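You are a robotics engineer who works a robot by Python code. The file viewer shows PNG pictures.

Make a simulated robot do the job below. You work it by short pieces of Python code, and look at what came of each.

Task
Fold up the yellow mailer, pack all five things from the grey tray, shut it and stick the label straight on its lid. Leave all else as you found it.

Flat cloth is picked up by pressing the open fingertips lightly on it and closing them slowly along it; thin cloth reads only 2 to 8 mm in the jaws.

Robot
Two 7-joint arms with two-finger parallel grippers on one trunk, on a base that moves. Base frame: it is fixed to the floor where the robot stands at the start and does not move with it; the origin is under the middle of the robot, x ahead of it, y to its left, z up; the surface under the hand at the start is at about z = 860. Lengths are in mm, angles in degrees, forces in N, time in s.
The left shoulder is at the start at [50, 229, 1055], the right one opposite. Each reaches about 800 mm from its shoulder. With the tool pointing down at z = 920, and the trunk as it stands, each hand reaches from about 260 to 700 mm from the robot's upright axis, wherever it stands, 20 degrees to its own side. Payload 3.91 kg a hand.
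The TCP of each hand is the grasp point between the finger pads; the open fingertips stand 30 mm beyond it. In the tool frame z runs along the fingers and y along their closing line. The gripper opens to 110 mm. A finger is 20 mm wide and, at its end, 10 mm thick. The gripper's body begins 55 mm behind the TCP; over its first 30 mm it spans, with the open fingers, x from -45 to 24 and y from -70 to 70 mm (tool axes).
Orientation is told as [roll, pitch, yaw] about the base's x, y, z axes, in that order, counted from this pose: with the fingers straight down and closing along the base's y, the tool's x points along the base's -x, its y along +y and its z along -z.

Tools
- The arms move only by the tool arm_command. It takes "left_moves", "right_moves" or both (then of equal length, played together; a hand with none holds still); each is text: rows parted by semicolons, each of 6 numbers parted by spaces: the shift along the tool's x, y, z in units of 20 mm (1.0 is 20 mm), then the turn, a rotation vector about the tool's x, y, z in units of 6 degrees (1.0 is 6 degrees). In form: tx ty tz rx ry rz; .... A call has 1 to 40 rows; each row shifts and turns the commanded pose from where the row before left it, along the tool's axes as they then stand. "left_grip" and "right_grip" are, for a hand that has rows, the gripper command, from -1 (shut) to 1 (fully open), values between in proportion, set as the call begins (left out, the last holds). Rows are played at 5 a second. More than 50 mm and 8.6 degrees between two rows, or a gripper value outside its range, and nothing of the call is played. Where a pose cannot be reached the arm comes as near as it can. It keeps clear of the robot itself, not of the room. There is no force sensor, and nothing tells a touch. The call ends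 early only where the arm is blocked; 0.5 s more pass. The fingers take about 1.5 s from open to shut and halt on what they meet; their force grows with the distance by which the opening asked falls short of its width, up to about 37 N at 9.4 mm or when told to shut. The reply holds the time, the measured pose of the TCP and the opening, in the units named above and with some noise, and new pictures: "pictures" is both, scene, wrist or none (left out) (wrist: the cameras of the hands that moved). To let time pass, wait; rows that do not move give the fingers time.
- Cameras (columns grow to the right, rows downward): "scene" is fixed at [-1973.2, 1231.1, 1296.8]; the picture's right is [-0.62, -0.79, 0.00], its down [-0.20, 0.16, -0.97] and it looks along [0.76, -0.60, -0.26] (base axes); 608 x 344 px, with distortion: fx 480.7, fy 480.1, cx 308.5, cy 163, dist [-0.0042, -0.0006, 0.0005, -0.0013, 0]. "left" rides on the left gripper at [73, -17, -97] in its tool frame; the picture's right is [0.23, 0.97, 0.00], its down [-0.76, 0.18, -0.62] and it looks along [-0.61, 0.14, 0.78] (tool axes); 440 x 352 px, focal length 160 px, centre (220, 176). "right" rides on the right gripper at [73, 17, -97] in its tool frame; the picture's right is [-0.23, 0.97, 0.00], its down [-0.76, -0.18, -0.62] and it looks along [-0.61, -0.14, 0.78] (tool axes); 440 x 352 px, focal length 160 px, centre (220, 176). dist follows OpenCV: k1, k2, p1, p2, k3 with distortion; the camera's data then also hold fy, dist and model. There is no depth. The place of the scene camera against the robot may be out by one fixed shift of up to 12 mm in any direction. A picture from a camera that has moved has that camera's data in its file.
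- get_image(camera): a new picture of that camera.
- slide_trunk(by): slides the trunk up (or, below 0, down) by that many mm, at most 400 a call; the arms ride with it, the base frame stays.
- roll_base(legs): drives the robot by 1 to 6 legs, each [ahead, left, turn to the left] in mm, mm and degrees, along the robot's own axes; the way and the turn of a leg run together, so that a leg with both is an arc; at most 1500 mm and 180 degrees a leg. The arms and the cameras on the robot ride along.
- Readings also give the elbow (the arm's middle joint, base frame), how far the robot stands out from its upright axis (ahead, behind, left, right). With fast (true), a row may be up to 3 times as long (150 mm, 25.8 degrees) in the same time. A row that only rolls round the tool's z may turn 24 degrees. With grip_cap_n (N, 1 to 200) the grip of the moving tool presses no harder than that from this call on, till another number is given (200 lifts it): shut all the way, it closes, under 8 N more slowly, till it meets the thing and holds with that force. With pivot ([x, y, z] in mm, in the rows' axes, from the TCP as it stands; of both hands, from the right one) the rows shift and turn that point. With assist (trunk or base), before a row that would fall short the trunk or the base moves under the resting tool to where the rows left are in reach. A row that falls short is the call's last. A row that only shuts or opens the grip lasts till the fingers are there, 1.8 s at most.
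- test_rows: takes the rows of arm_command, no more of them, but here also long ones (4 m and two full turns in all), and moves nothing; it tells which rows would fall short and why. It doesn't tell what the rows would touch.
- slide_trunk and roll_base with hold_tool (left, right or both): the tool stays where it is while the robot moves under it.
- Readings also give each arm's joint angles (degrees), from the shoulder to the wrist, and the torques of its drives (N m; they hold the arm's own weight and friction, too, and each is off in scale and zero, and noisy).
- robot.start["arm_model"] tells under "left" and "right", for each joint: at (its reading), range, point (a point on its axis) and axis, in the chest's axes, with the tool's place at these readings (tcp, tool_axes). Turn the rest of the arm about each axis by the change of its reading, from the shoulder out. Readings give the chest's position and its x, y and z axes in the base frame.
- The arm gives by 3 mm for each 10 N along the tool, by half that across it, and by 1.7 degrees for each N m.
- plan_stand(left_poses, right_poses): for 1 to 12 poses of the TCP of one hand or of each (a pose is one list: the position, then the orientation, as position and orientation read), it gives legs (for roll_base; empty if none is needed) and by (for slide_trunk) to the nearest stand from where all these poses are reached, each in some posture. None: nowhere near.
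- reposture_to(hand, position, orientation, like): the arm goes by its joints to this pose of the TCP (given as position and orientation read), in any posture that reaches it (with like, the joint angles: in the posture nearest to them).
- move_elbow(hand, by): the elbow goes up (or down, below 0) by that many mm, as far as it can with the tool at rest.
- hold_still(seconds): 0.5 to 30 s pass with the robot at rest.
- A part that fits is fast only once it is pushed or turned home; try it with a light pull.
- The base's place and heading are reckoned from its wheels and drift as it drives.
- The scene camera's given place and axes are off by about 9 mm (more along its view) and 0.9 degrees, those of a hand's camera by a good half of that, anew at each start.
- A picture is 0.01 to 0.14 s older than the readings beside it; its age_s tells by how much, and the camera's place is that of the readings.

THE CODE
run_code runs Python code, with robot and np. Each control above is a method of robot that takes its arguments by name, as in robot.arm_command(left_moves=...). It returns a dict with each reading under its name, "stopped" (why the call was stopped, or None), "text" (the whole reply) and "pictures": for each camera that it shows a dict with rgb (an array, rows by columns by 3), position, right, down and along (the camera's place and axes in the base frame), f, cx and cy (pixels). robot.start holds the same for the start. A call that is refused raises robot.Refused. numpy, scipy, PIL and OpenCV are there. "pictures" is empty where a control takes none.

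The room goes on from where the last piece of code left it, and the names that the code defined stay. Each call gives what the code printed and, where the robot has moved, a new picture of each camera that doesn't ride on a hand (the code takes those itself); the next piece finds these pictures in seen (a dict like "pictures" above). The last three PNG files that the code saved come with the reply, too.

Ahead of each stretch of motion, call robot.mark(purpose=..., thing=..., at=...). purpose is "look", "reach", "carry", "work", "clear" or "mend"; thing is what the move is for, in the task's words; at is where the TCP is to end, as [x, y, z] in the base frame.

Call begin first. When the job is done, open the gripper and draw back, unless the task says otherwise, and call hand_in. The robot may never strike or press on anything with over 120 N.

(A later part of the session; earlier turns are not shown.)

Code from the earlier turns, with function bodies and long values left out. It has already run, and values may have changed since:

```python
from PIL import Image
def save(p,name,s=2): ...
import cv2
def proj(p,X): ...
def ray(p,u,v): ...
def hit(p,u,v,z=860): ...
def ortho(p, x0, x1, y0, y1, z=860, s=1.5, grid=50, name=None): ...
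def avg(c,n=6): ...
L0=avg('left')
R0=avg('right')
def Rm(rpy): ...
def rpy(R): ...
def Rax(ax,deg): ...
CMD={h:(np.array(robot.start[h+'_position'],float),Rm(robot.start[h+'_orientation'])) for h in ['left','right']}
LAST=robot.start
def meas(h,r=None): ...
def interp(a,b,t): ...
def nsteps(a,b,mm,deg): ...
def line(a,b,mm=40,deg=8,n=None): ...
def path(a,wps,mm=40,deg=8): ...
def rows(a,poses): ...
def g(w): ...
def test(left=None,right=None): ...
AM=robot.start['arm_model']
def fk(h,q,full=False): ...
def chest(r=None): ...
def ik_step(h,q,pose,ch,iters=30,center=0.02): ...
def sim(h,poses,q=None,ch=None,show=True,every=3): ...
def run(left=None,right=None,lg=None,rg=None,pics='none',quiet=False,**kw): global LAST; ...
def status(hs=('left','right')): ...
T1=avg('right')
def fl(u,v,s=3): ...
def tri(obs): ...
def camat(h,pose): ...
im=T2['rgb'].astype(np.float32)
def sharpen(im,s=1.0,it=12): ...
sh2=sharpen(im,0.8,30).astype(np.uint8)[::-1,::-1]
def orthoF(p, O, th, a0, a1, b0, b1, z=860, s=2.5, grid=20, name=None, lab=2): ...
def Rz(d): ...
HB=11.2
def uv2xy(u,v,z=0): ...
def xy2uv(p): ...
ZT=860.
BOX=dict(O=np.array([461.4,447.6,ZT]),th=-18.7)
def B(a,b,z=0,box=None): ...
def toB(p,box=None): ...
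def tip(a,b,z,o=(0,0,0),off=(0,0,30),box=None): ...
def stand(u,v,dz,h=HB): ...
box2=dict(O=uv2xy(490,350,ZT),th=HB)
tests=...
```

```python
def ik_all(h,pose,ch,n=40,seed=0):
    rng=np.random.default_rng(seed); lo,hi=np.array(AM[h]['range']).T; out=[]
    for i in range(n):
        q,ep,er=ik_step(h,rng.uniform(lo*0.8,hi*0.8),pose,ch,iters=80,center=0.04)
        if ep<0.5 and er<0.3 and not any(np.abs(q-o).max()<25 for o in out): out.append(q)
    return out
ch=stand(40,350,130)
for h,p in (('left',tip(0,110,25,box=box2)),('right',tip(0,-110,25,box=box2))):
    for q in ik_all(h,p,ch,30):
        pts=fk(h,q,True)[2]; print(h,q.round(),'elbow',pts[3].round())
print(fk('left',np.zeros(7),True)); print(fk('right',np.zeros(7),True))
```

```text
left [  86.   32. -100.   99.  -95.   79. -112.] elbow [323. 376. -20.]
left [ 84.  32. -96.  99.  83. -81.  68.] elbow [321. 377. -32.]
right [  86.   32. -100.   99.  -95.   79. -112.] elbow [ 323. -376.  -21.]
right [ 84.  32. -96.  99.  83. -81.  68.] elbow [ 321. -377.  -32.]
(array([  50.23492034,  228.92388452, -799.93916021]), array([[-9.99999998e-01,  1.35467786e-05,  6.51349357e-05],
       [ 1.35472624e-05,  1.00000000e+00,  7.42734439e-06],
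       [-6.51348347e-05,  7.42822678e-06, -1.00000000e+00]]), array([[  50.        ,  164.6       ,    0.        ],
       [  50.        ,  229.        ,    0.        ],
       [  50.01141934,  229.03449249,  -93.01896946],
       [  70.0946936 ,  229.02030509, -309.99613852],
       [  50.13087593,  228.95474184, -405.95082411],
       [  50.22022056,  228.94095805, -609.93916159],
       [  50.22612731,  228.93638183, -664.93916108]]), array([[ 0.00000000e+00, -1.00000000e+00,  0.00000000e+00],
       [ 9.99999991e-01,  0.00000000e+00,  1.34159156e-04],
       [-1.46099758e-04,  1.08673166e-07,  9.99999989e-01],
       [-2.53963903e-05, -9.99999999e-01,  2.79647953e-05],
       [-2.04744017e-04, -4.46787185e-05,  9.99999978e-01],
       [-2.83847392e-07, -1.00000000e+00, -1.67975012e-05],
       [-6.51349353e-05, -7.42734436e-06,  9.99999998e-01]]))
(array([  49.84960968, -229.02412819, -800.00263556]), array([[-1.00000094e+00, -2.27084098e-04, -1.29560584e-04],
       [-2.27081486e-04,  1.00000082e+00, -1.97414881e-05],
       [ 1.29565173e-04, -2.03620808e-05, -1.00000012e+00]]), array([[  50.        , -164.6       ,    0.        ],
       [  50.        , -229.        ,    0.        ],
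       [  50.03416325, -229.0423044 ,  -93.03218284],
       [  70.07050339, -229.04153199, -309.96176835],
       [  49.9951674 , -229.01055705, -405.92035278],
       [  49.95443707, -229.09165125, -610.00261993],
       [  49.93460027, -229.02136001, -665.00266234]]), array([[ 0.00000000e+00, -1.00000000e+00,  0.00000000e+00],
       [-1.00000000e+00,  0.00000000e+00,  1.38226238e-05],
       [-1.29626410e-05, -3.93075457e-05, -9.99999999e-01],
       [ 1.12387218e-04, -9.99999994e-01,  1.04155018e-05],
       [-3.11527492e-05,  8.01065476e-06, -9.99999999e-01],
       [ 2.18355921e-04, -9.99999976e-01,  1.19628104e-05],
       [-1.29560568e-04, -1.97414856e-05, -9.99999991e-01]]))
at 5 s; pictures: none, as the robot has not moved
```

```python
print('wall corner',xy2uv(hit(L0,1180/3,480/3,0)),'door/wall',xy2uv(hit(L0,930/3,458/3,0)), 'knee',hit(L0,480/3,70/3,400))
QG=np.array([84,32,-96,99,83,-81,68.])
box2=dict(O=uv2xy(480,410,ZT),th=HB)
def Rzy(z,y):
    z=np.array(z,float); z/=np.linalg.norm(z); y=np.array(y,float); y-=z*(y@z); y/=np.linalg.norm(y); return np.array([np.cross(y,z),y,z]).T
def tipR(p,R,off=(0,0,30),box=None):
    box=box or BOX; R=Rz(box['th'])@R; return (B(*p,box=box)-R@np.array(off,float),R)
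def wingpose(th,psi=40,sg=1,box=None):
    Rf=Rax([0,1,0],-th); R=Rf@Rzy([np.sin(np.radians(psi)),-np.cos(np.radians(psi)),0],[0,0,sg])
    p=np.array([75.5,0,1])+Rf@np.array([240-75.5,143,0]); return tipR(p,R,box=box)
tests={'left':[('fw0',tip(-100,70,0,(0,0,-90))),('fw1',tip(10,70,45,(0,0,-90))),('hold',tip(0,70,2,(0,0,-90),box=box2)),('side0',tip(0,275,0,box=box2)),('side1',tip(0,100,140,box=box2)),('side2',tip(0,110,25,box=box2)),('ear',tip(85,170,40,(-45,-20,0),box=box2))]+[('wing%d %d'%(t,s),wingpose(t,40,s,box2)) for s in (1,-1) for t in (0,45,90,120)],
 'right':[('hold',tip(-20,-70,2,(0,0,90))),('pinch',tip(-75,-50,35,(0,0,90))),('pinch2',tip(-75,-50,35,(0,0,90),box=box2)),('side0',tip(0,-275,0,box=box2)),('side1',tip(0,-100,140,box=box2)),('side2',tip(0,-110,25,box=box2)),('ear',tip(85,-170,40,(45,-20,0),box=box2))]}
for dz in [0,70]:
    ch=stand(30,400,dz); print('dz',dz)
    for h in tests:
        q=QG
        for n,p in tests[h]:
            q,ep,er=ik_step(h,q if n.startswith('wing') and not n.startswith('wing0') else QG,p,ch,iters=50); print('  ',h,n,q.round(),round(ep,1),round(er,1),'x',(Rz(-HB)@p[1][:,0]).round(1))
```

```text
wall corner [1016.14096241 1895.34161629    0.        ] door/wall [ 968.08716353 1131.49793945    0.        ] knee [207.8807324  163.94559255 400.        ]
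dz 0
   left fw0 [100.  24. -98.  95.  99. -85. -50.] 0.0 0.0 x [0.5 0.9 0. ]
   left fw1 [103.   4. -99.  57. 105. -90. -68.] 0.0 0.0 x [0.5 0.9 0. ]
   left hold [101.  27. -99.  99.  99. -85. -20.] 0.0 0.0 x [-0.  1.  0.]
   left side0 [ 101.   59. -100.  105.   96.  -89.   45.] 0.0 0.0 x [-1.  0.  0.]
   left side1 [ 123.   29. -104.   93.  118.  -92.   61.] 0.0 0.0 x [-1.  0.  0.]
   left side2 [ 105.   34. -100.  101.  102.  -86.   66.] 0.0 0.0 x [-1.  0.  0.]
   left ear [ 69.  58. -63.  94. 111. -62.  19.] 0.0 0.0 x [-0.9 -0.  -0.3]
   left wing0 1 [ 42.  27. -29.  62. -56.  40.   6.] 0.0 0.0 x [0.8 0.6 0. ]
   left wing45 1 [ 37.  19. -11.  67. -44.  55. -41.] 0.0 0.0 x [0.5 0.6 0.5]
   left wing90 1 [ 34.  19.  -8.  73. -30.  78. -79.] 0.0 0.0 x [0.  0.6 0.8]
   left wing120 1 [  35.   30.  -23.   76.  -17.   92. -113.] 0.0 0.0 x [-0.4  0.6  0.7]
   left wing0 -1 [ 39.  21. -17.  62. 110. -46.  10.] 0.0 0.0 x [-0.8 -0.6  0. ]
   left wing45 -1 [ 37.   5.  10.  67. 112. -67. -32.] 0.0 0.0 x [-0.5 -0.6 -0.5]
   left wing90 -1 [ 35.   3.  14.  73. 126. -90. -67.] 0.0 0.0 x [-0.  -0.6 -0.8]
   left wing120 -1 [  31.   11.    3.   76.  140. -102.  -95.] 0.0 0.0 x [ 0.4 -0.6 -0.7]
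   right hold [101.  30. -99.  99.  99. -85.   7.] 0.0 0.0 x [-0.5 -0.9  0. ]
   right pinch [107.  25. -99. 103. 104. -85.  16.] 0.0 0.0 x [-0.5 -0.9  0. ]
   right pinch2 [108.  24. -97. 110. 105. -84.  -5.] 0.0 0.0 x [-0. -1.  0.]
   right side0 [ 101.   56. -100.  105.   96.  -88.   48.] 0.0 0.0 x [-1.  0.  0.]
   right side1 [ 122.   26. -103.   91.  118.  -92.   63.] 0.0 0.0 x [-1.  0.  0.]
   right side2 [ 105.   31. -100.  100.  102.  -86.   68.] 0.0 0.0 x [-1.  0.  0.]
   right ear [ 70.  56. -64.  95. 109. -61.  23.] 0.0 0.0 x [-0.9  0.  -0.3]
dz 70
   left fw0 [ 90.  24. -98.  94.  89. -82. -49.] 0.0 0.0 x [0.5 0.9 0. ]
   left fw1 [ 93.   5. -96.  59.  96. -87. -66.] 0.0 0.0 x [0.5 0.9 0. ]
   left hold [ 90.  27. -98.  98.  89. -82. -19.] 0.0 0.0 x [-0.  1.  0.]
   left side0 [ 87.  59. -94. 104.  87. -84.  46.] 0.0 0.0 x [-1.  0.  0.]
   left side1 [ 112.   31. -101.   99.  109.  -88.   65.] 0.0 0.0 x [-1.  0.  0.]
   left side2 [ 93.  34. -98. 102.  92. -84.  67.] 0.0 0.0 x [-1.  0.  0.]
   left ear [ 61.  57. -64.  92. 110. -56.  13.] 0.0 0.0 x [-0.9 -0.  -0.3]
   left wing0 1 [  72.   32. -115.   49. -126.  -47.  127.] 0.0 0.0 x [0.8 0.6 0. ]
   left wing45 1 [  71.   36. -107.   56. -123.  -69.   87.] 0.0 0.0 x [0.5 0.6 0.5]
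   left wing90 1 [  72.   40. -108.   63. -133.  -94.   50.] 0.0 0.0 x [0.  0.6 0.8]
   left wing120 1 [  75.   41. -115.   67. -146. -106.   20.] 0.0 0.0 x [-0.4  0.6  0.7]
   left wing0 -1 [ 38.  15. -10.  49. 110. -52.  -5.] 0.0 0.0 x [-0.8 -0.6  0. ]
   left wing45 -1 [ 36.   4.  14.  56. 112. -74. -44.] 0.0 0.0 x [-0.5 -0.6 -0.5]
   left wing90 -1 [ 32.   5.  11.  63. 130. -95. -78.] 0.0 0.0 x [-0.  -0.6 -0.8]
   left wing120 -1 [  29.   16.   -6.   67.  144. -106. -109.] 0.0 0.0 x [ 0.4 -0.6 -0.7]
   right hold [ 90.  31. -97.  98.  89. -83.   8.] 0.0 0.0 x [-0.5 -0.9  0. ]
   right pinch [ 96.  25. -98. 104.  94. -83.  18.] 0.0 0.0 x [-0.5 -0.9  0. ]
   right pinch2 [ 97.  24. -99. 112.  93. -82.  -3.] 0.0 0.0 x [-0. -1.  0.]
   right side0 [ 87.  56. -95. 105.  87. -84.  49.] 0.0 0.0 x [-1.  0.  0.]
   right side1 [ 112.   28. -101.   97.  109.  -88.   67.] 0.0 0.0 x [-1.  0.  0.]
   right side2 [ 94.  31. -98. 101.  92. -83.  69.] 0.0 0.0 x [-1.  0.  0.]
   right ear [ 62.  55. -66.  93. 107. -54.  16.] 0.0 0.0 x [-0.9  0.  -0.3]
at 5 s; pictures: none, as the robot has not moved
```

```python
def sync(r=None):
    global LAST
    if r is not None: LAST=r
    for h in CMD: CMD[h]=meas(h)
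robot.mark(purpose='reach',thing='yellow mailer',at=B(-20,-70,120).round().tolist())
r=robot.roll_base(legs=[[-10,403,11.3]]); sync(r); print(r['text'])
L1=avg('left'); R1=avg('right')
def show(p,name,s=3):
    Image.fromarray(p['rgb'][::-1,::-1]).resize((440*s,352*s),Image.LANCZOS).save(name)
show(L1,'a.png'); show(R1,'b.png')
```

```text
clock: 8.7
left_position: [179.9, 847.3, 1097.1]
left_orientation: [0.0, 0.0, 10.4]
left_width: 109.6
left_joint angles: [13.1, 113.4, 15.8, 109.0, 122.9, -108.0, 24.9]
left_joint torques: [4.48, 8.1, 5.7, -3.26, 0.13, -0.07, 0.03]
left_elbow: [-99.4, 901.7, 1182.9]
right_position: [507.7, -147.3, 1092.7]
right_orientation: [-3.3, -54.7, -11.4]
right_width: 109.8
right_joint angles: [111.1, 94.4, -81.6, 94.0, -111.6, 68.9, -158.7]
right_joint torques: [5.54, -4.89, 6.68, -0.26, -0.24, -0.8, -0.08]
right_elbow: [99.2, -131.1, 1055.2]
trunk travel left (down, up): [-274.0, 229.0]
robot x, y, heading: [-40.2, 393.0, 10.4]
stands out: [500.0, 295.0, 581.0, 702.0]
chest position: [-43.6, 391.1, 1054.1]
chest axes: [[0.9835, 0.1811, 0.0002], [-0.1811, 0.9835, 0.0003], [-0.0002, -0.0003, 1.0]]
at 9 s; pictures: scene, a.png, b.png
```

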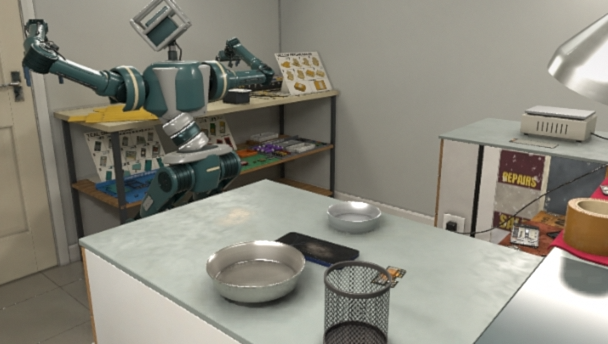

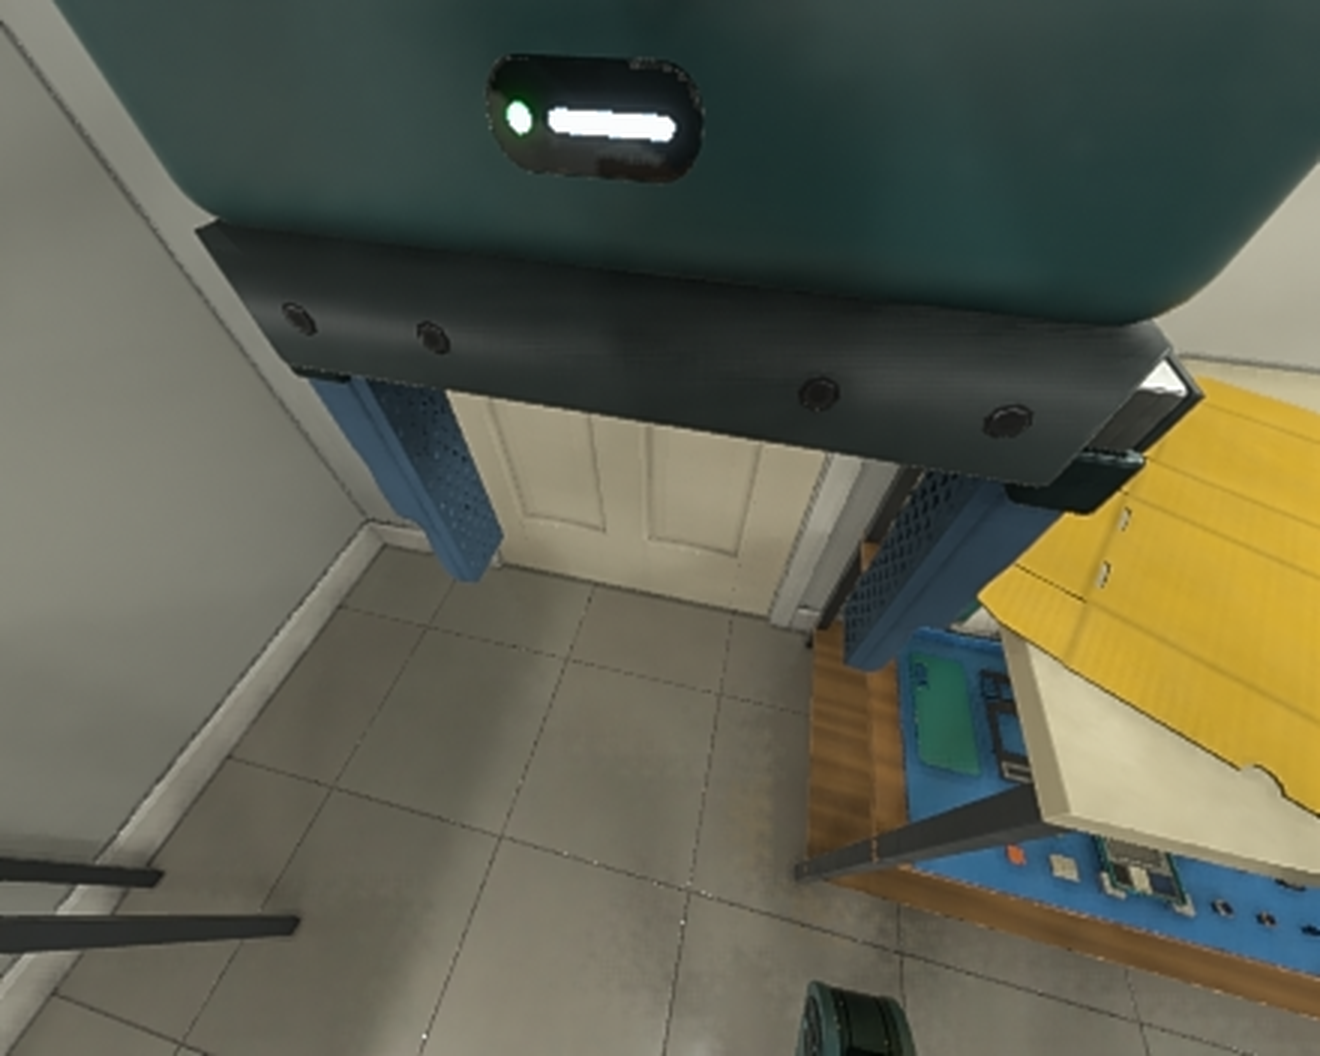

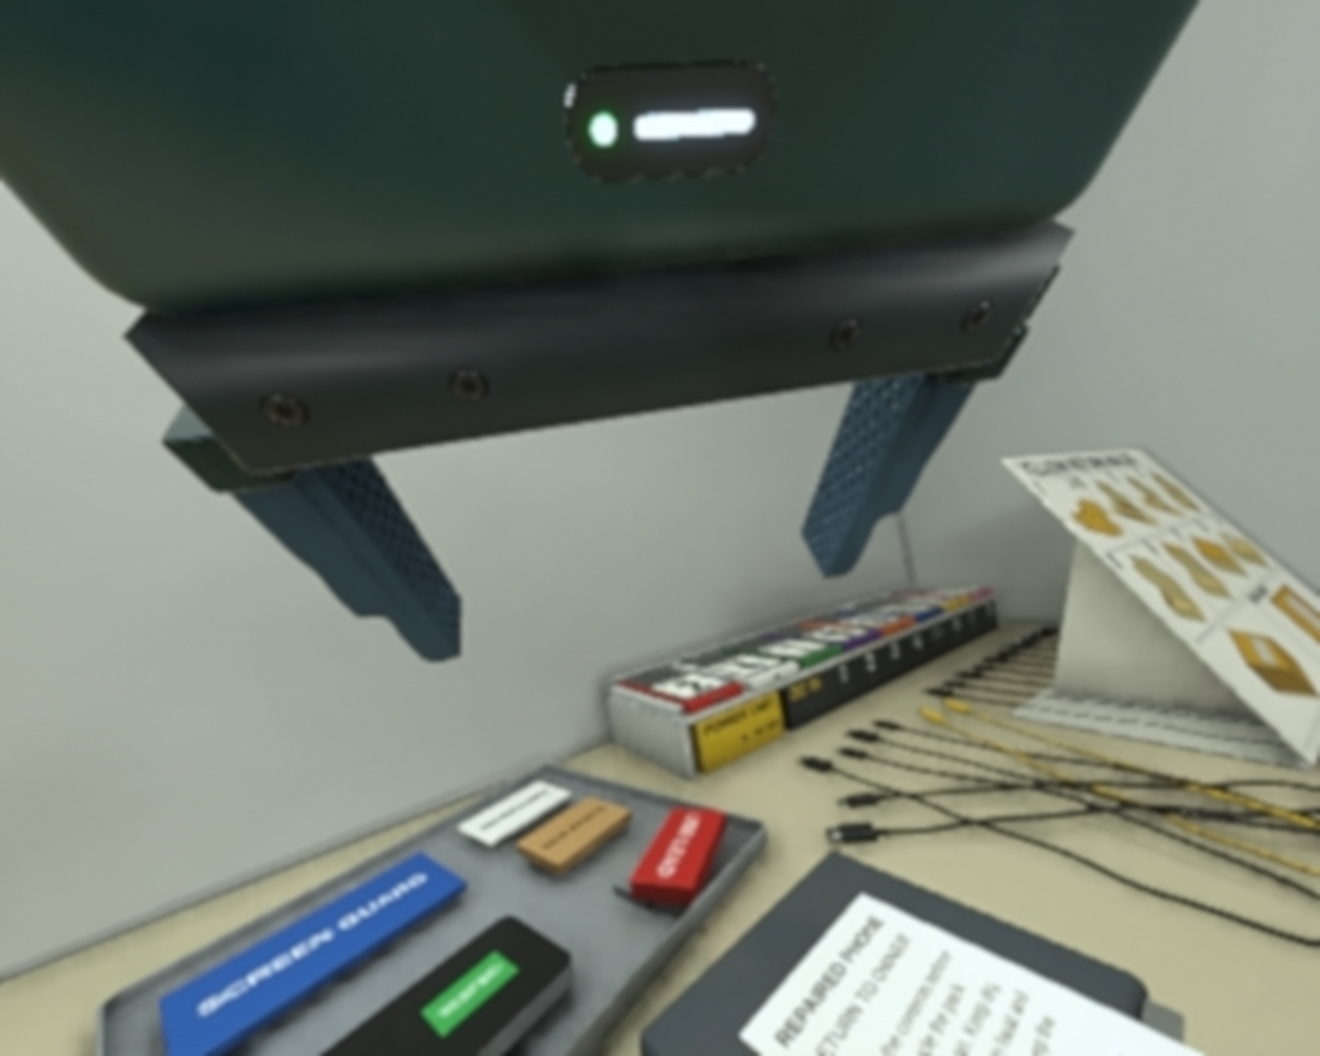

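```python
PR=tip(5,-70,120,(0,0,90)); PL=tip(-101,70,120,(0,0,-90))
ch=chest()
for h,p in (('right',PR),('left',PL)):
    q1,ep,er=ik_step(h,QG,p,ch,50); q0=np.array(LAST[h+'_joint angles']); print(h,q1.round(),ep)
    for t in np.linspace(0,1,9):
        tcp,R,pts,_=fk(h,q0+(q1-q0)*t,True); tp=ch[0]+ch[1]@(tcp+R[:,2]*30)
        print('  tip',tp.round(),'elbow',(ch[0]+ch[1]@pts[3]).round(),'z',(ch[1]@R[:,2]).round(1))
    globals()['q_'+h]=q1
```

```text
right [ 118.   26. -103.   87.  115.  -91.   -2.] 1.6587787186393757e-13
  tip [ 533. -153. 1076.] elbow [  99. -131. 1055.] z [ 0.8 -0.2 -0.6]
  tip [ 590.   20. 1131.] elbow [ 141. -121. 1072.] z [ 0.9  0.3 -0.4]
  tip [ 598.  145. 1215.] elbow [ 180. -103. 1089.] z [ 0.8  0.6 -0. ]
  tip [ 609.  206. 1286.] elbow [ 216.  -80. 1107.] z [0.7 0.6 0.3]
  tip [ 645.  233. 1302.] elbow [ 248.  -51. 1125.] z [0.8 0.5 0.3]
  tip [ 681.  266. 1246.] elbow [ 275.  -17. 1142.] z [0.9 0.3 0.1]
  tip [ 668.  314. 1139.] elbow [ 296.   21. 1158.] z [ 0.9  0.3 -0.4]
  tip [ 582.  360. 1033.] elbow [ 311.   62. 1173.] z [ 0.5  0.2 -0.8]
  tip [444. 380. 980.] elbow [ 320.  106. 1186.] z [ 0. -0. -1.]
left [ 118.   24. -101.   91.  116.  -90.  -55.] 3.014577520672848e-13
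  tip [ 180.  847. 1067.] elbow [ -97.  901. 1183.] z [ 0. -0. -1.]
  tip [ 191.  856. 1030.] elbow [-102.  921. 1122.] z [ 0.1 -0.2 -1. ]
  tip [221. 840. 996.] elbow [ -78.  933. 1068.] z [ 0.1 -0.4 -0.9]
  tip [264. 799. 973.] elbow [ -31.  935. 1030.] z [ 0.1 -0.5 -0.8]
  tip [307. 740. 966.] elbow [  31.  926. 1016.] z [ 0.  -0.6 -0.8]
  tip [340. 673. 968.] elbow [  95.  906. 1030.] z [-0.  -0.6 -0.8]
  tip [360. 610. 973.] elbow [ 149.  874. 1069.] z [-0.1 -0.5 -0.9]
  tip [373. 565. 975.] elbow [ 186.  831. 1125.] z [-0.1 -0.3 -1. ]
  tip [388. 546. 980.] elbow [ 198.  779. 1189.] z [ 0. -0. -1.]
at 9 s; pictures: none, as the robot has not moved
```

```python
def repo(h,p,q):
    global LAST
    r=robot.reposture_to(hand=h,position=p[0].tolist(),orientation=rpy(p[1]).tolist(),like=[float(x) for x in q]); LAST=r; CMD[h]=p
    if r['stopped']: print('STOPPED',r['text']); CMD[h]=meas(h)
    status([h]); return r
robot.mark(purpose='reach',thing='front wall of the yellow mailer',at=PL[0].round().tolist())
repo('left',PL,q_left)
L2=avg('left')
robot.mark(purpose='reach',thing='base of the yellow mailer',at=PR[0].round().tolist())
r=repo('right',PR,q_right); print(r['text'])
L3=avg('left'); R3=avg('right')
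show(L3,'a.png'); show(R3,'b.png')
orthoF(L2,BOX['O'],BOX['th'],-220,220,-290,290,z=862,s=2.6,name='c.png');
```

```text
left t=13.0 [ 388.1  546.1 1010.1] [-0.1, 0.2, -108.7] w 109.6 err [-0.1 -0.2  0.1] [0.2 0.  0. ] q [117, 24, -99, 91, 114, -92, -54]
right t=19.2 [ 443.6  379.7 1009.6] [0.1, 0.0, 71.1] w 109.8 err [-0.1  0.  -0.4] [ 0.   0.1 -0.2] q [119, 26, -105, 87, 116, -90, -3]
clock: 19.2
left_position: [388.3, 547.1, 1009.9]
left_orientation: [-0.2, 0.2, -108.7]
left_width: 109.6
left_joint angles: [116.5, 24.2, -99.2, 91.0, 114.1, -91.9, -53.8]
left_joint torques: [14.62, -0.67, 6.52, -2.78, 0.13, -0.1, -0.01]
left_elbow: [200.8, 780.0, 1184.3]
right_position: [443.6, 379.7, 1009.6]
right_orientation: [0.1, 0.0, 71.1]
right_width: 109.8
right_joint angles: [119.3, 25.5, -105.2, 87.0, 116.5, -89.9, -2.8]
right_joint torques: [12.93, -0.57, 6.08, -2.63, -0.04, 0.06, -0.03]
right_elbow: [317.8, 107.1, 1193.2]
trunk travel left (down, up): [-274.0, 229.0]
robot x, y, heading: [-40.3, 393.2, 10.4]
stands out: [544.0, 295.0, 401.0, 413.0]
chest position: [-44.5, 391.4, 1055.2]
chest axes: [[0.9835, 0.1811, 0.0], [-0.1811, 0.9835, 0.0], [0.0, 0.0, 1.0]]
at 19 s; pictures: scene, a.png, b.png, c.png
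```

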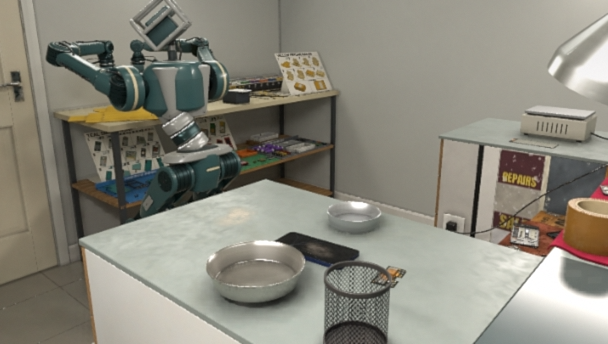

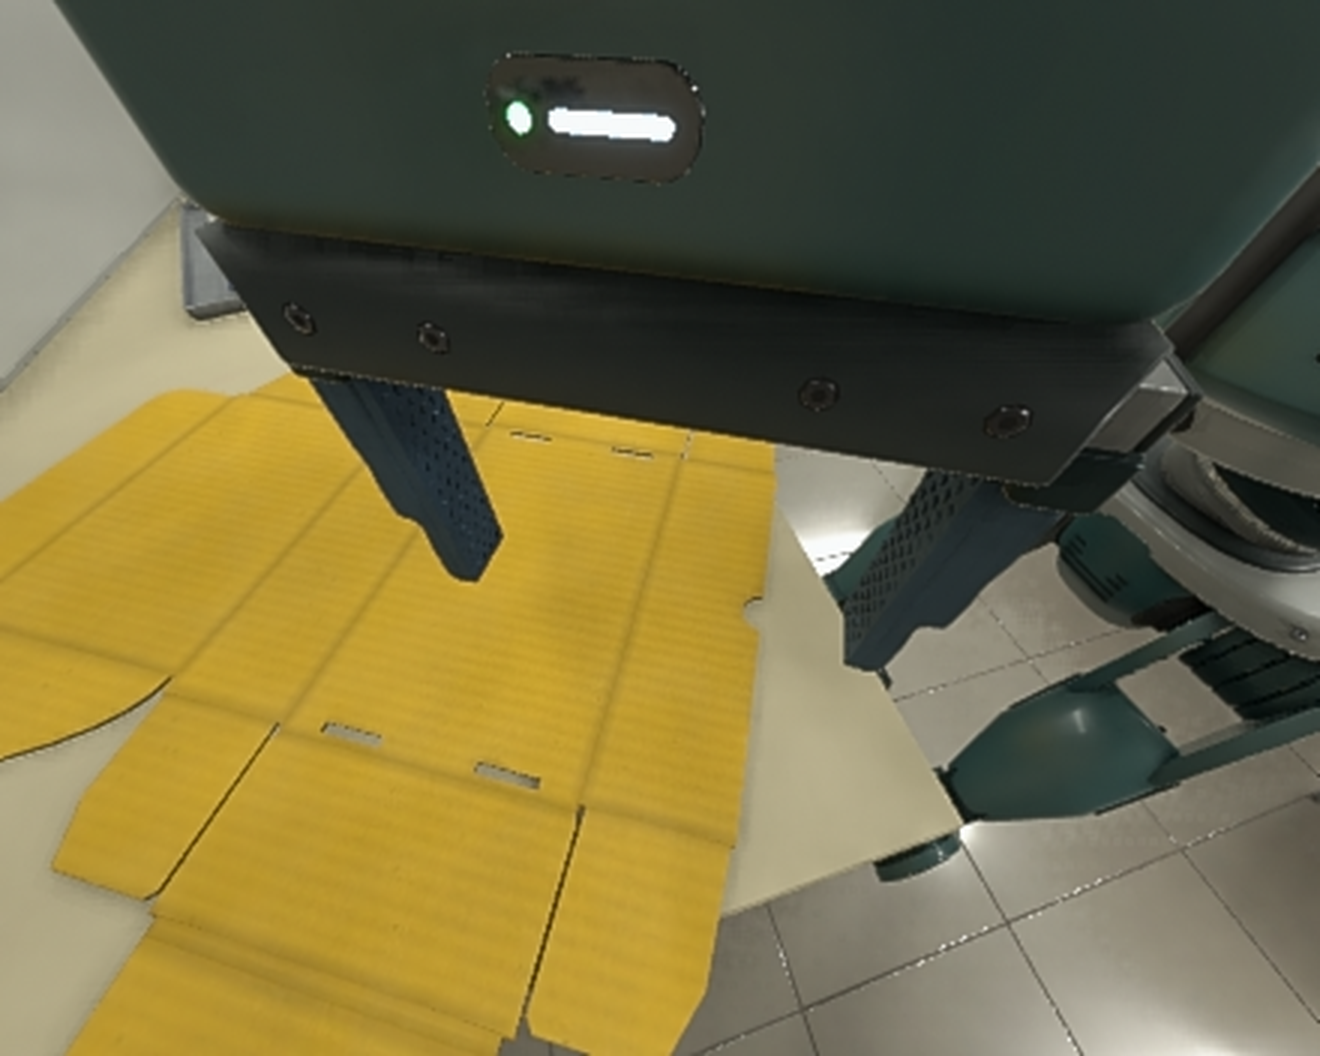

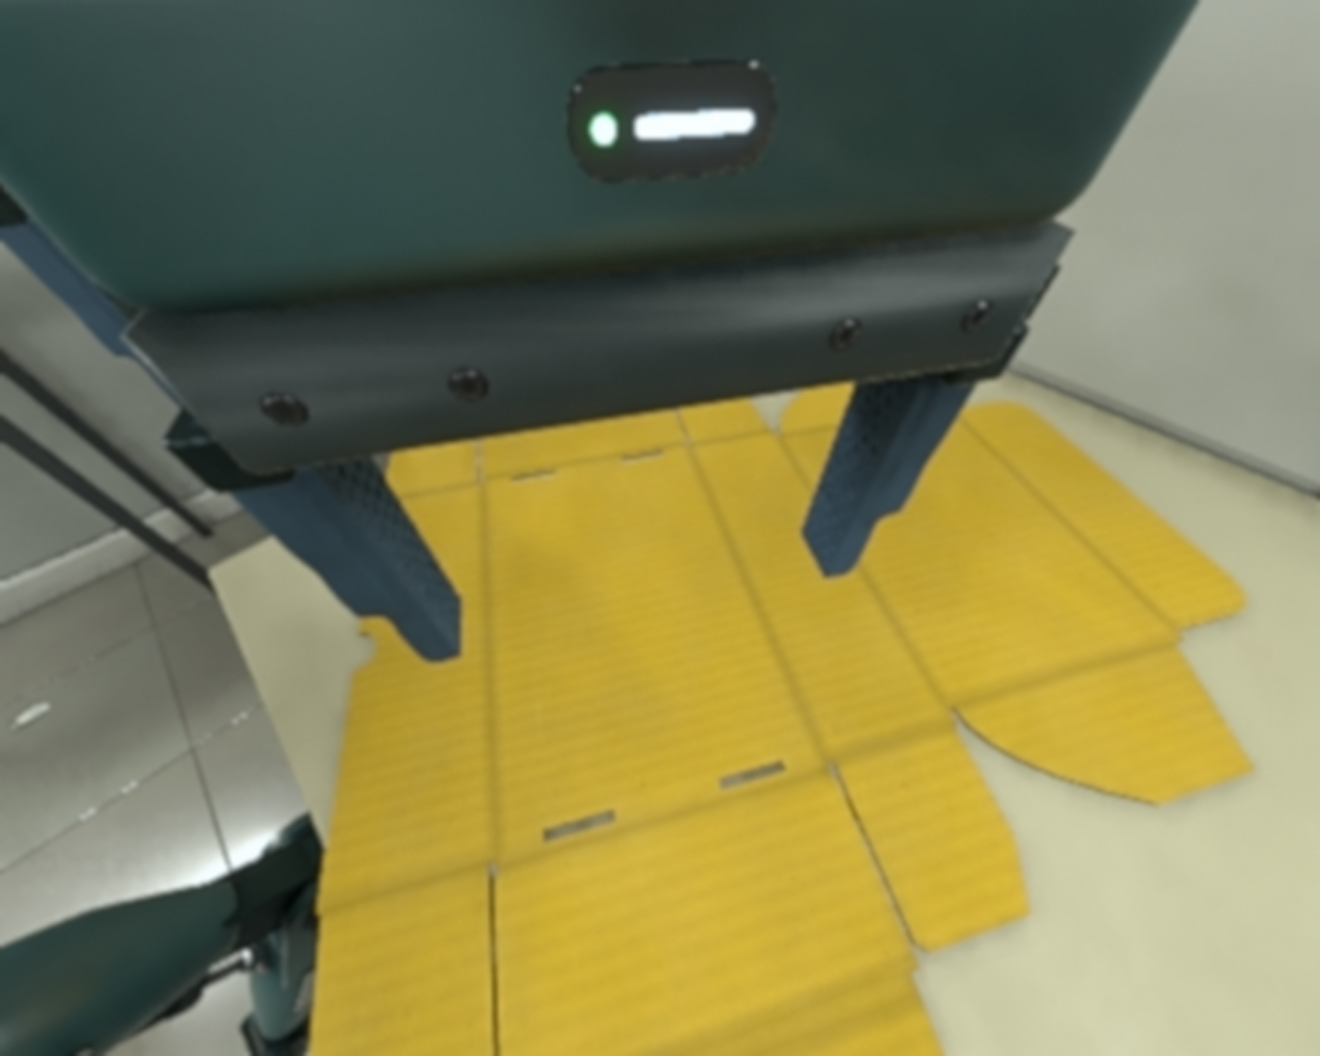

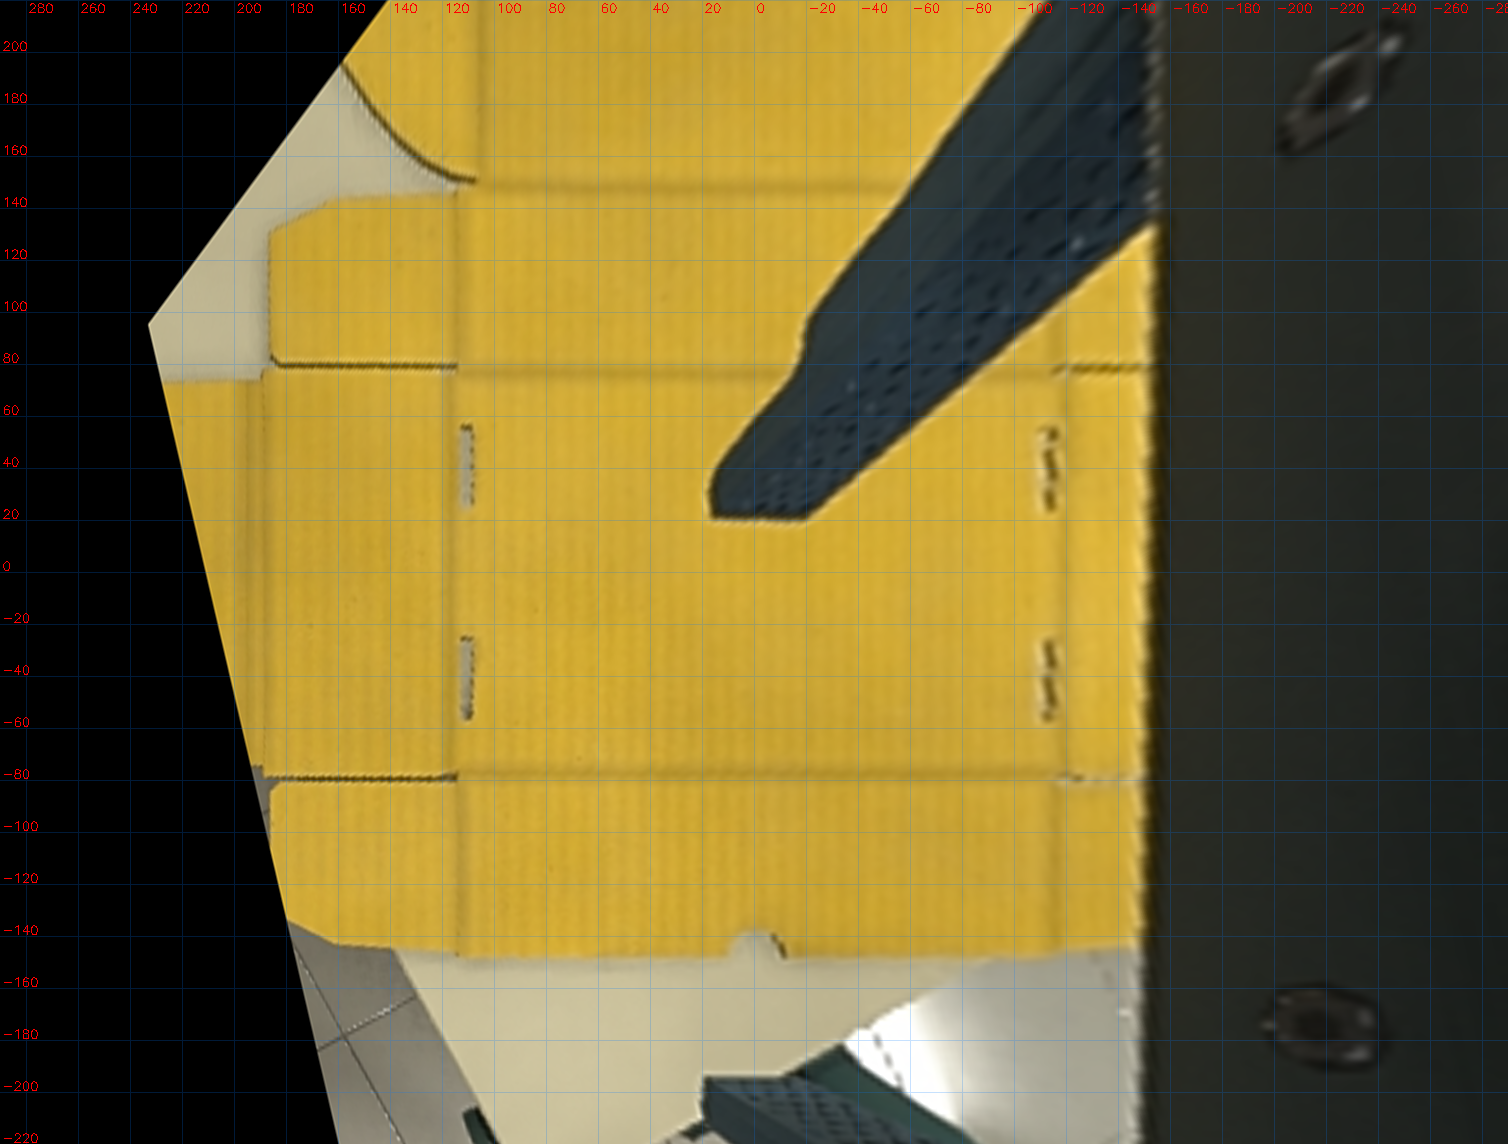

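```python
orthoF(R3,BOX['O'],BOX['th'],-170,380,-260,200,z=862,s=2.6,name='a.png')
f=L3['rgb'][::-1,::-1]
Image.fromarray(np.hstack([f[130:210,110:190],f[160:240,265:345]])).resize((160*9,80*9),Image.LANCZOS).save('b.png')
Image.fromarray(f[225:310,85:215]).resize((130*10,85*10),Image.LANCZOS).save('c.png')
```

```text
at 19 s; pictures: a.png, b.png, c.png
```

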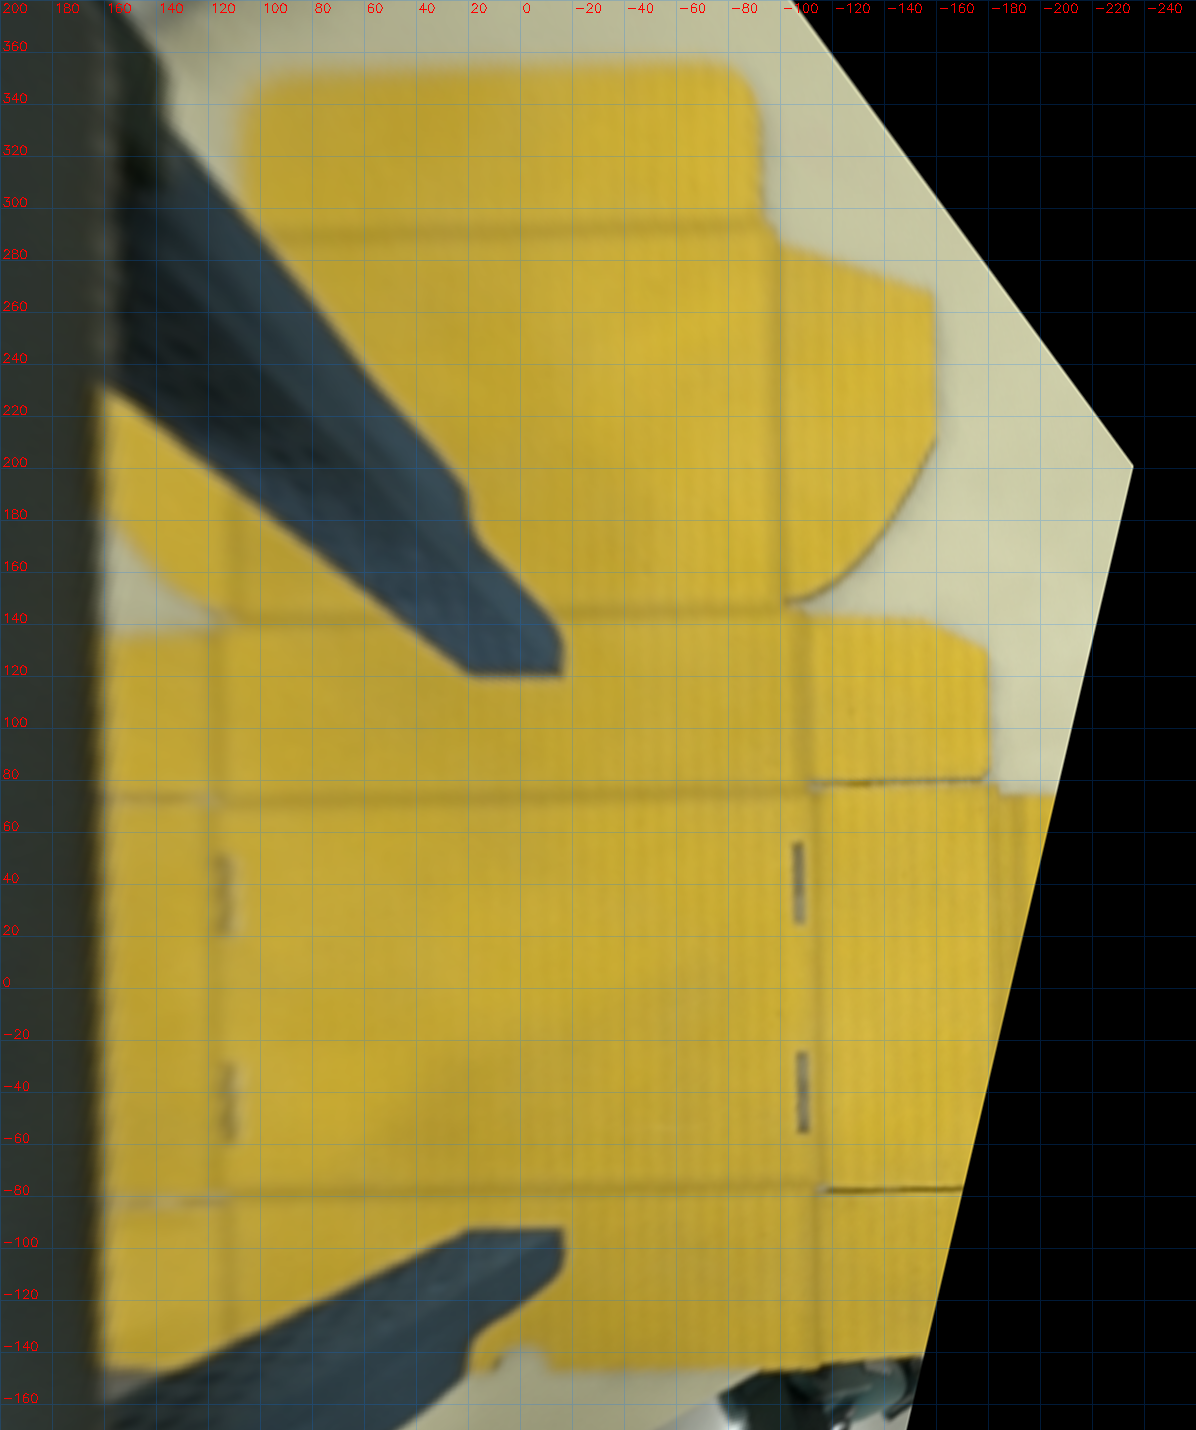

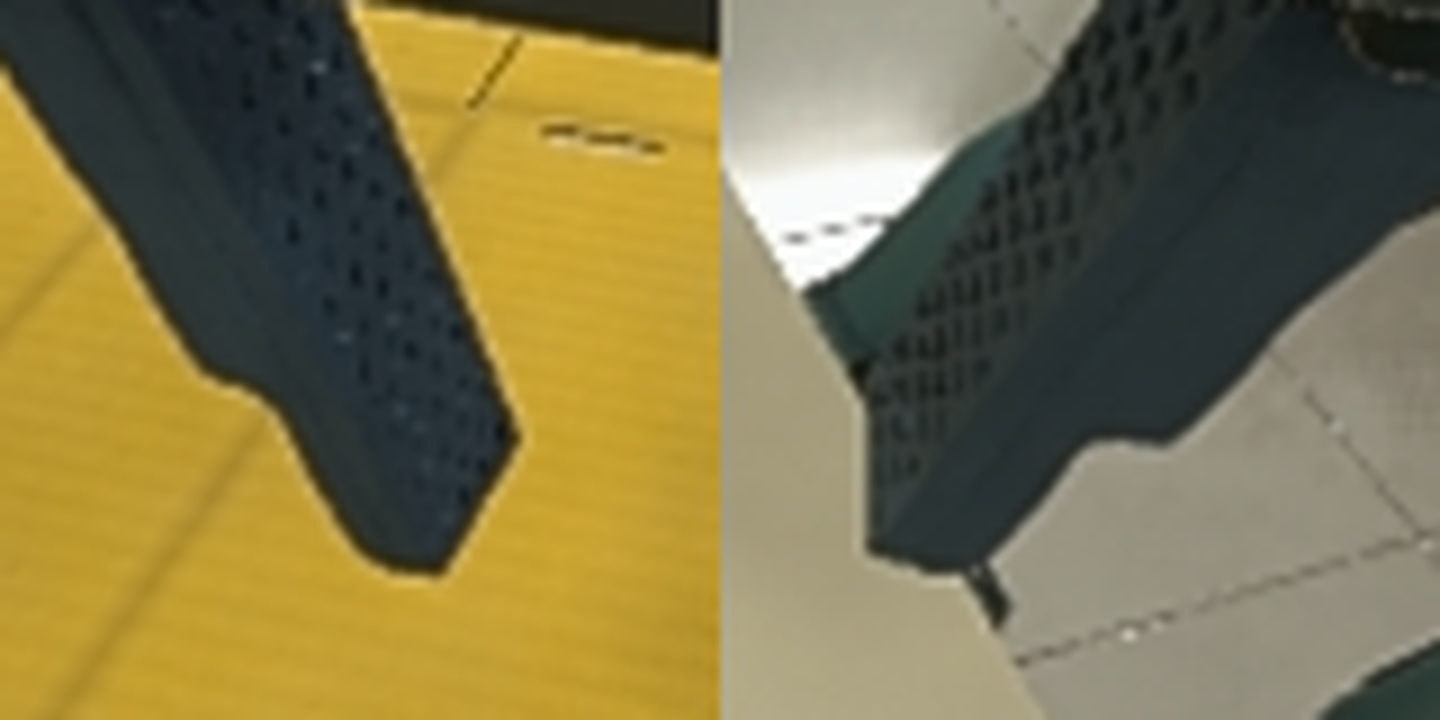

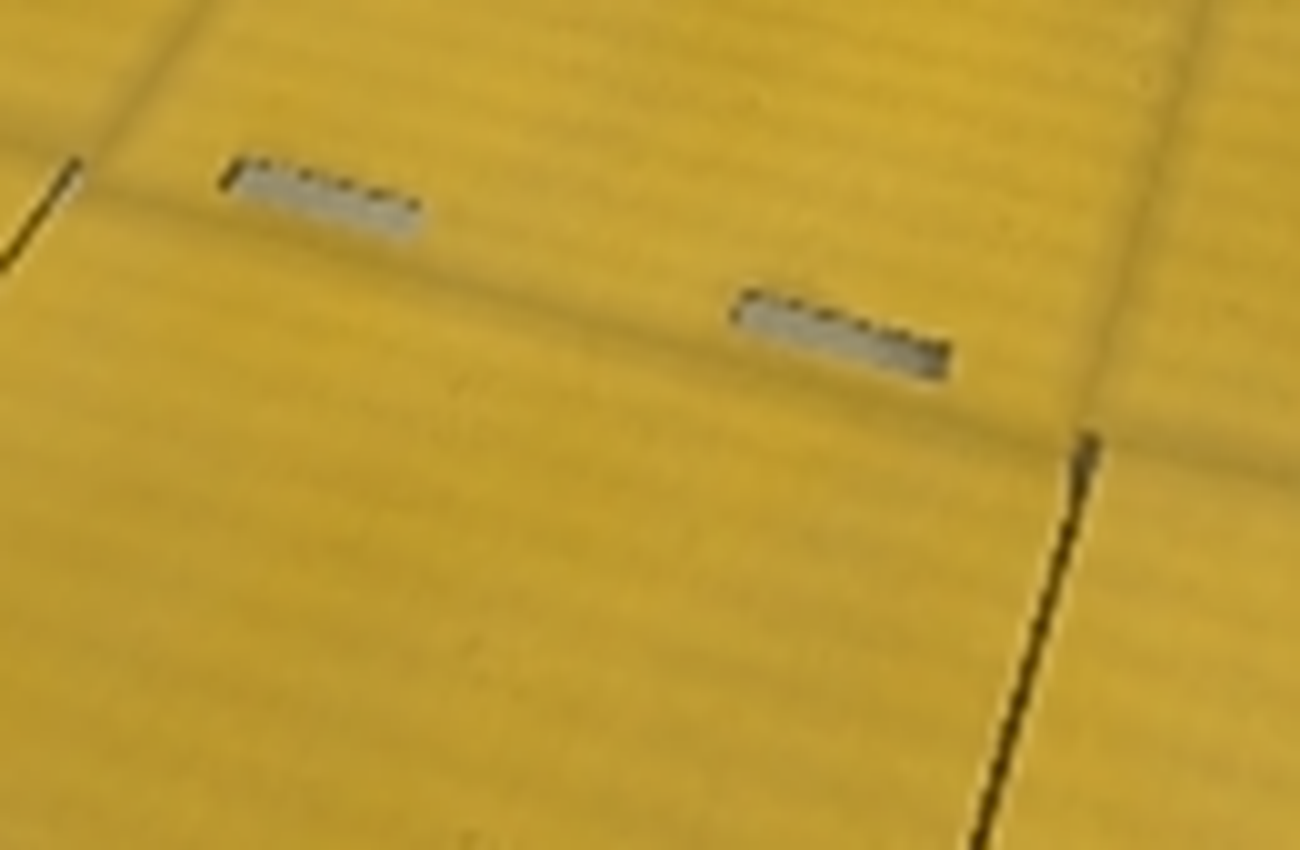

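```python
RL=Rax([0,1,0],-2.5)@Rm([0,0,-90])
def Lp(a,z,b=70): return tipR((a,b,z),RL,off=(0,-55,30))
robot.mark(purpose='reach',thing='base and front wall of the yellow mailer',at=tip(5,-70,0,(0,0,90))[0].round().tolist())
pr=line(CMD['right'],tip(5,-70,14,(0,0,90)),n=5)+line(tip(5,-70,14,(0,0,90)),tip(5,-70,-2,(0,0,90)),n=4)
pl=line(CMD['left'],Lp(-155,20),n=5)+line(Lp(-155,20),Lp(-155,6),n=4)
r=run(left=pl,right=pr,rg=0)
print(r['left_joint torques'],r['right_joint torques'])
L4=avg('left'); R4=avg('right')
show(L4,'a.png'); show(R4,'b.png')
```

```text
left t=21.5 [386.4 546.6 899. ] [2.6, 0.1, -108.6] w 109.6 err [-1.4  0.2  0.6] [ 0.1 -0.1  0.1] q [107, 26, -105, 100, 102, -78, -49]
right t=21.5 [445.2 380.5 892.3] [-0.2, -0.3, 71.2] w 0.1 err [1.5 0.8 4.3] [ 0.2 -0.3 -0.1] q [110, 26, -112, 93, 108, -77, 1]
[14.07, -1.12, 6.86, -1.94, 0.12, -0.13, 0.06] [10.04, -0.62, 3.33, -1.16, 0.17, -0.03, -0.05]
at 21 s; pictures: scene, a.png, b.png
```

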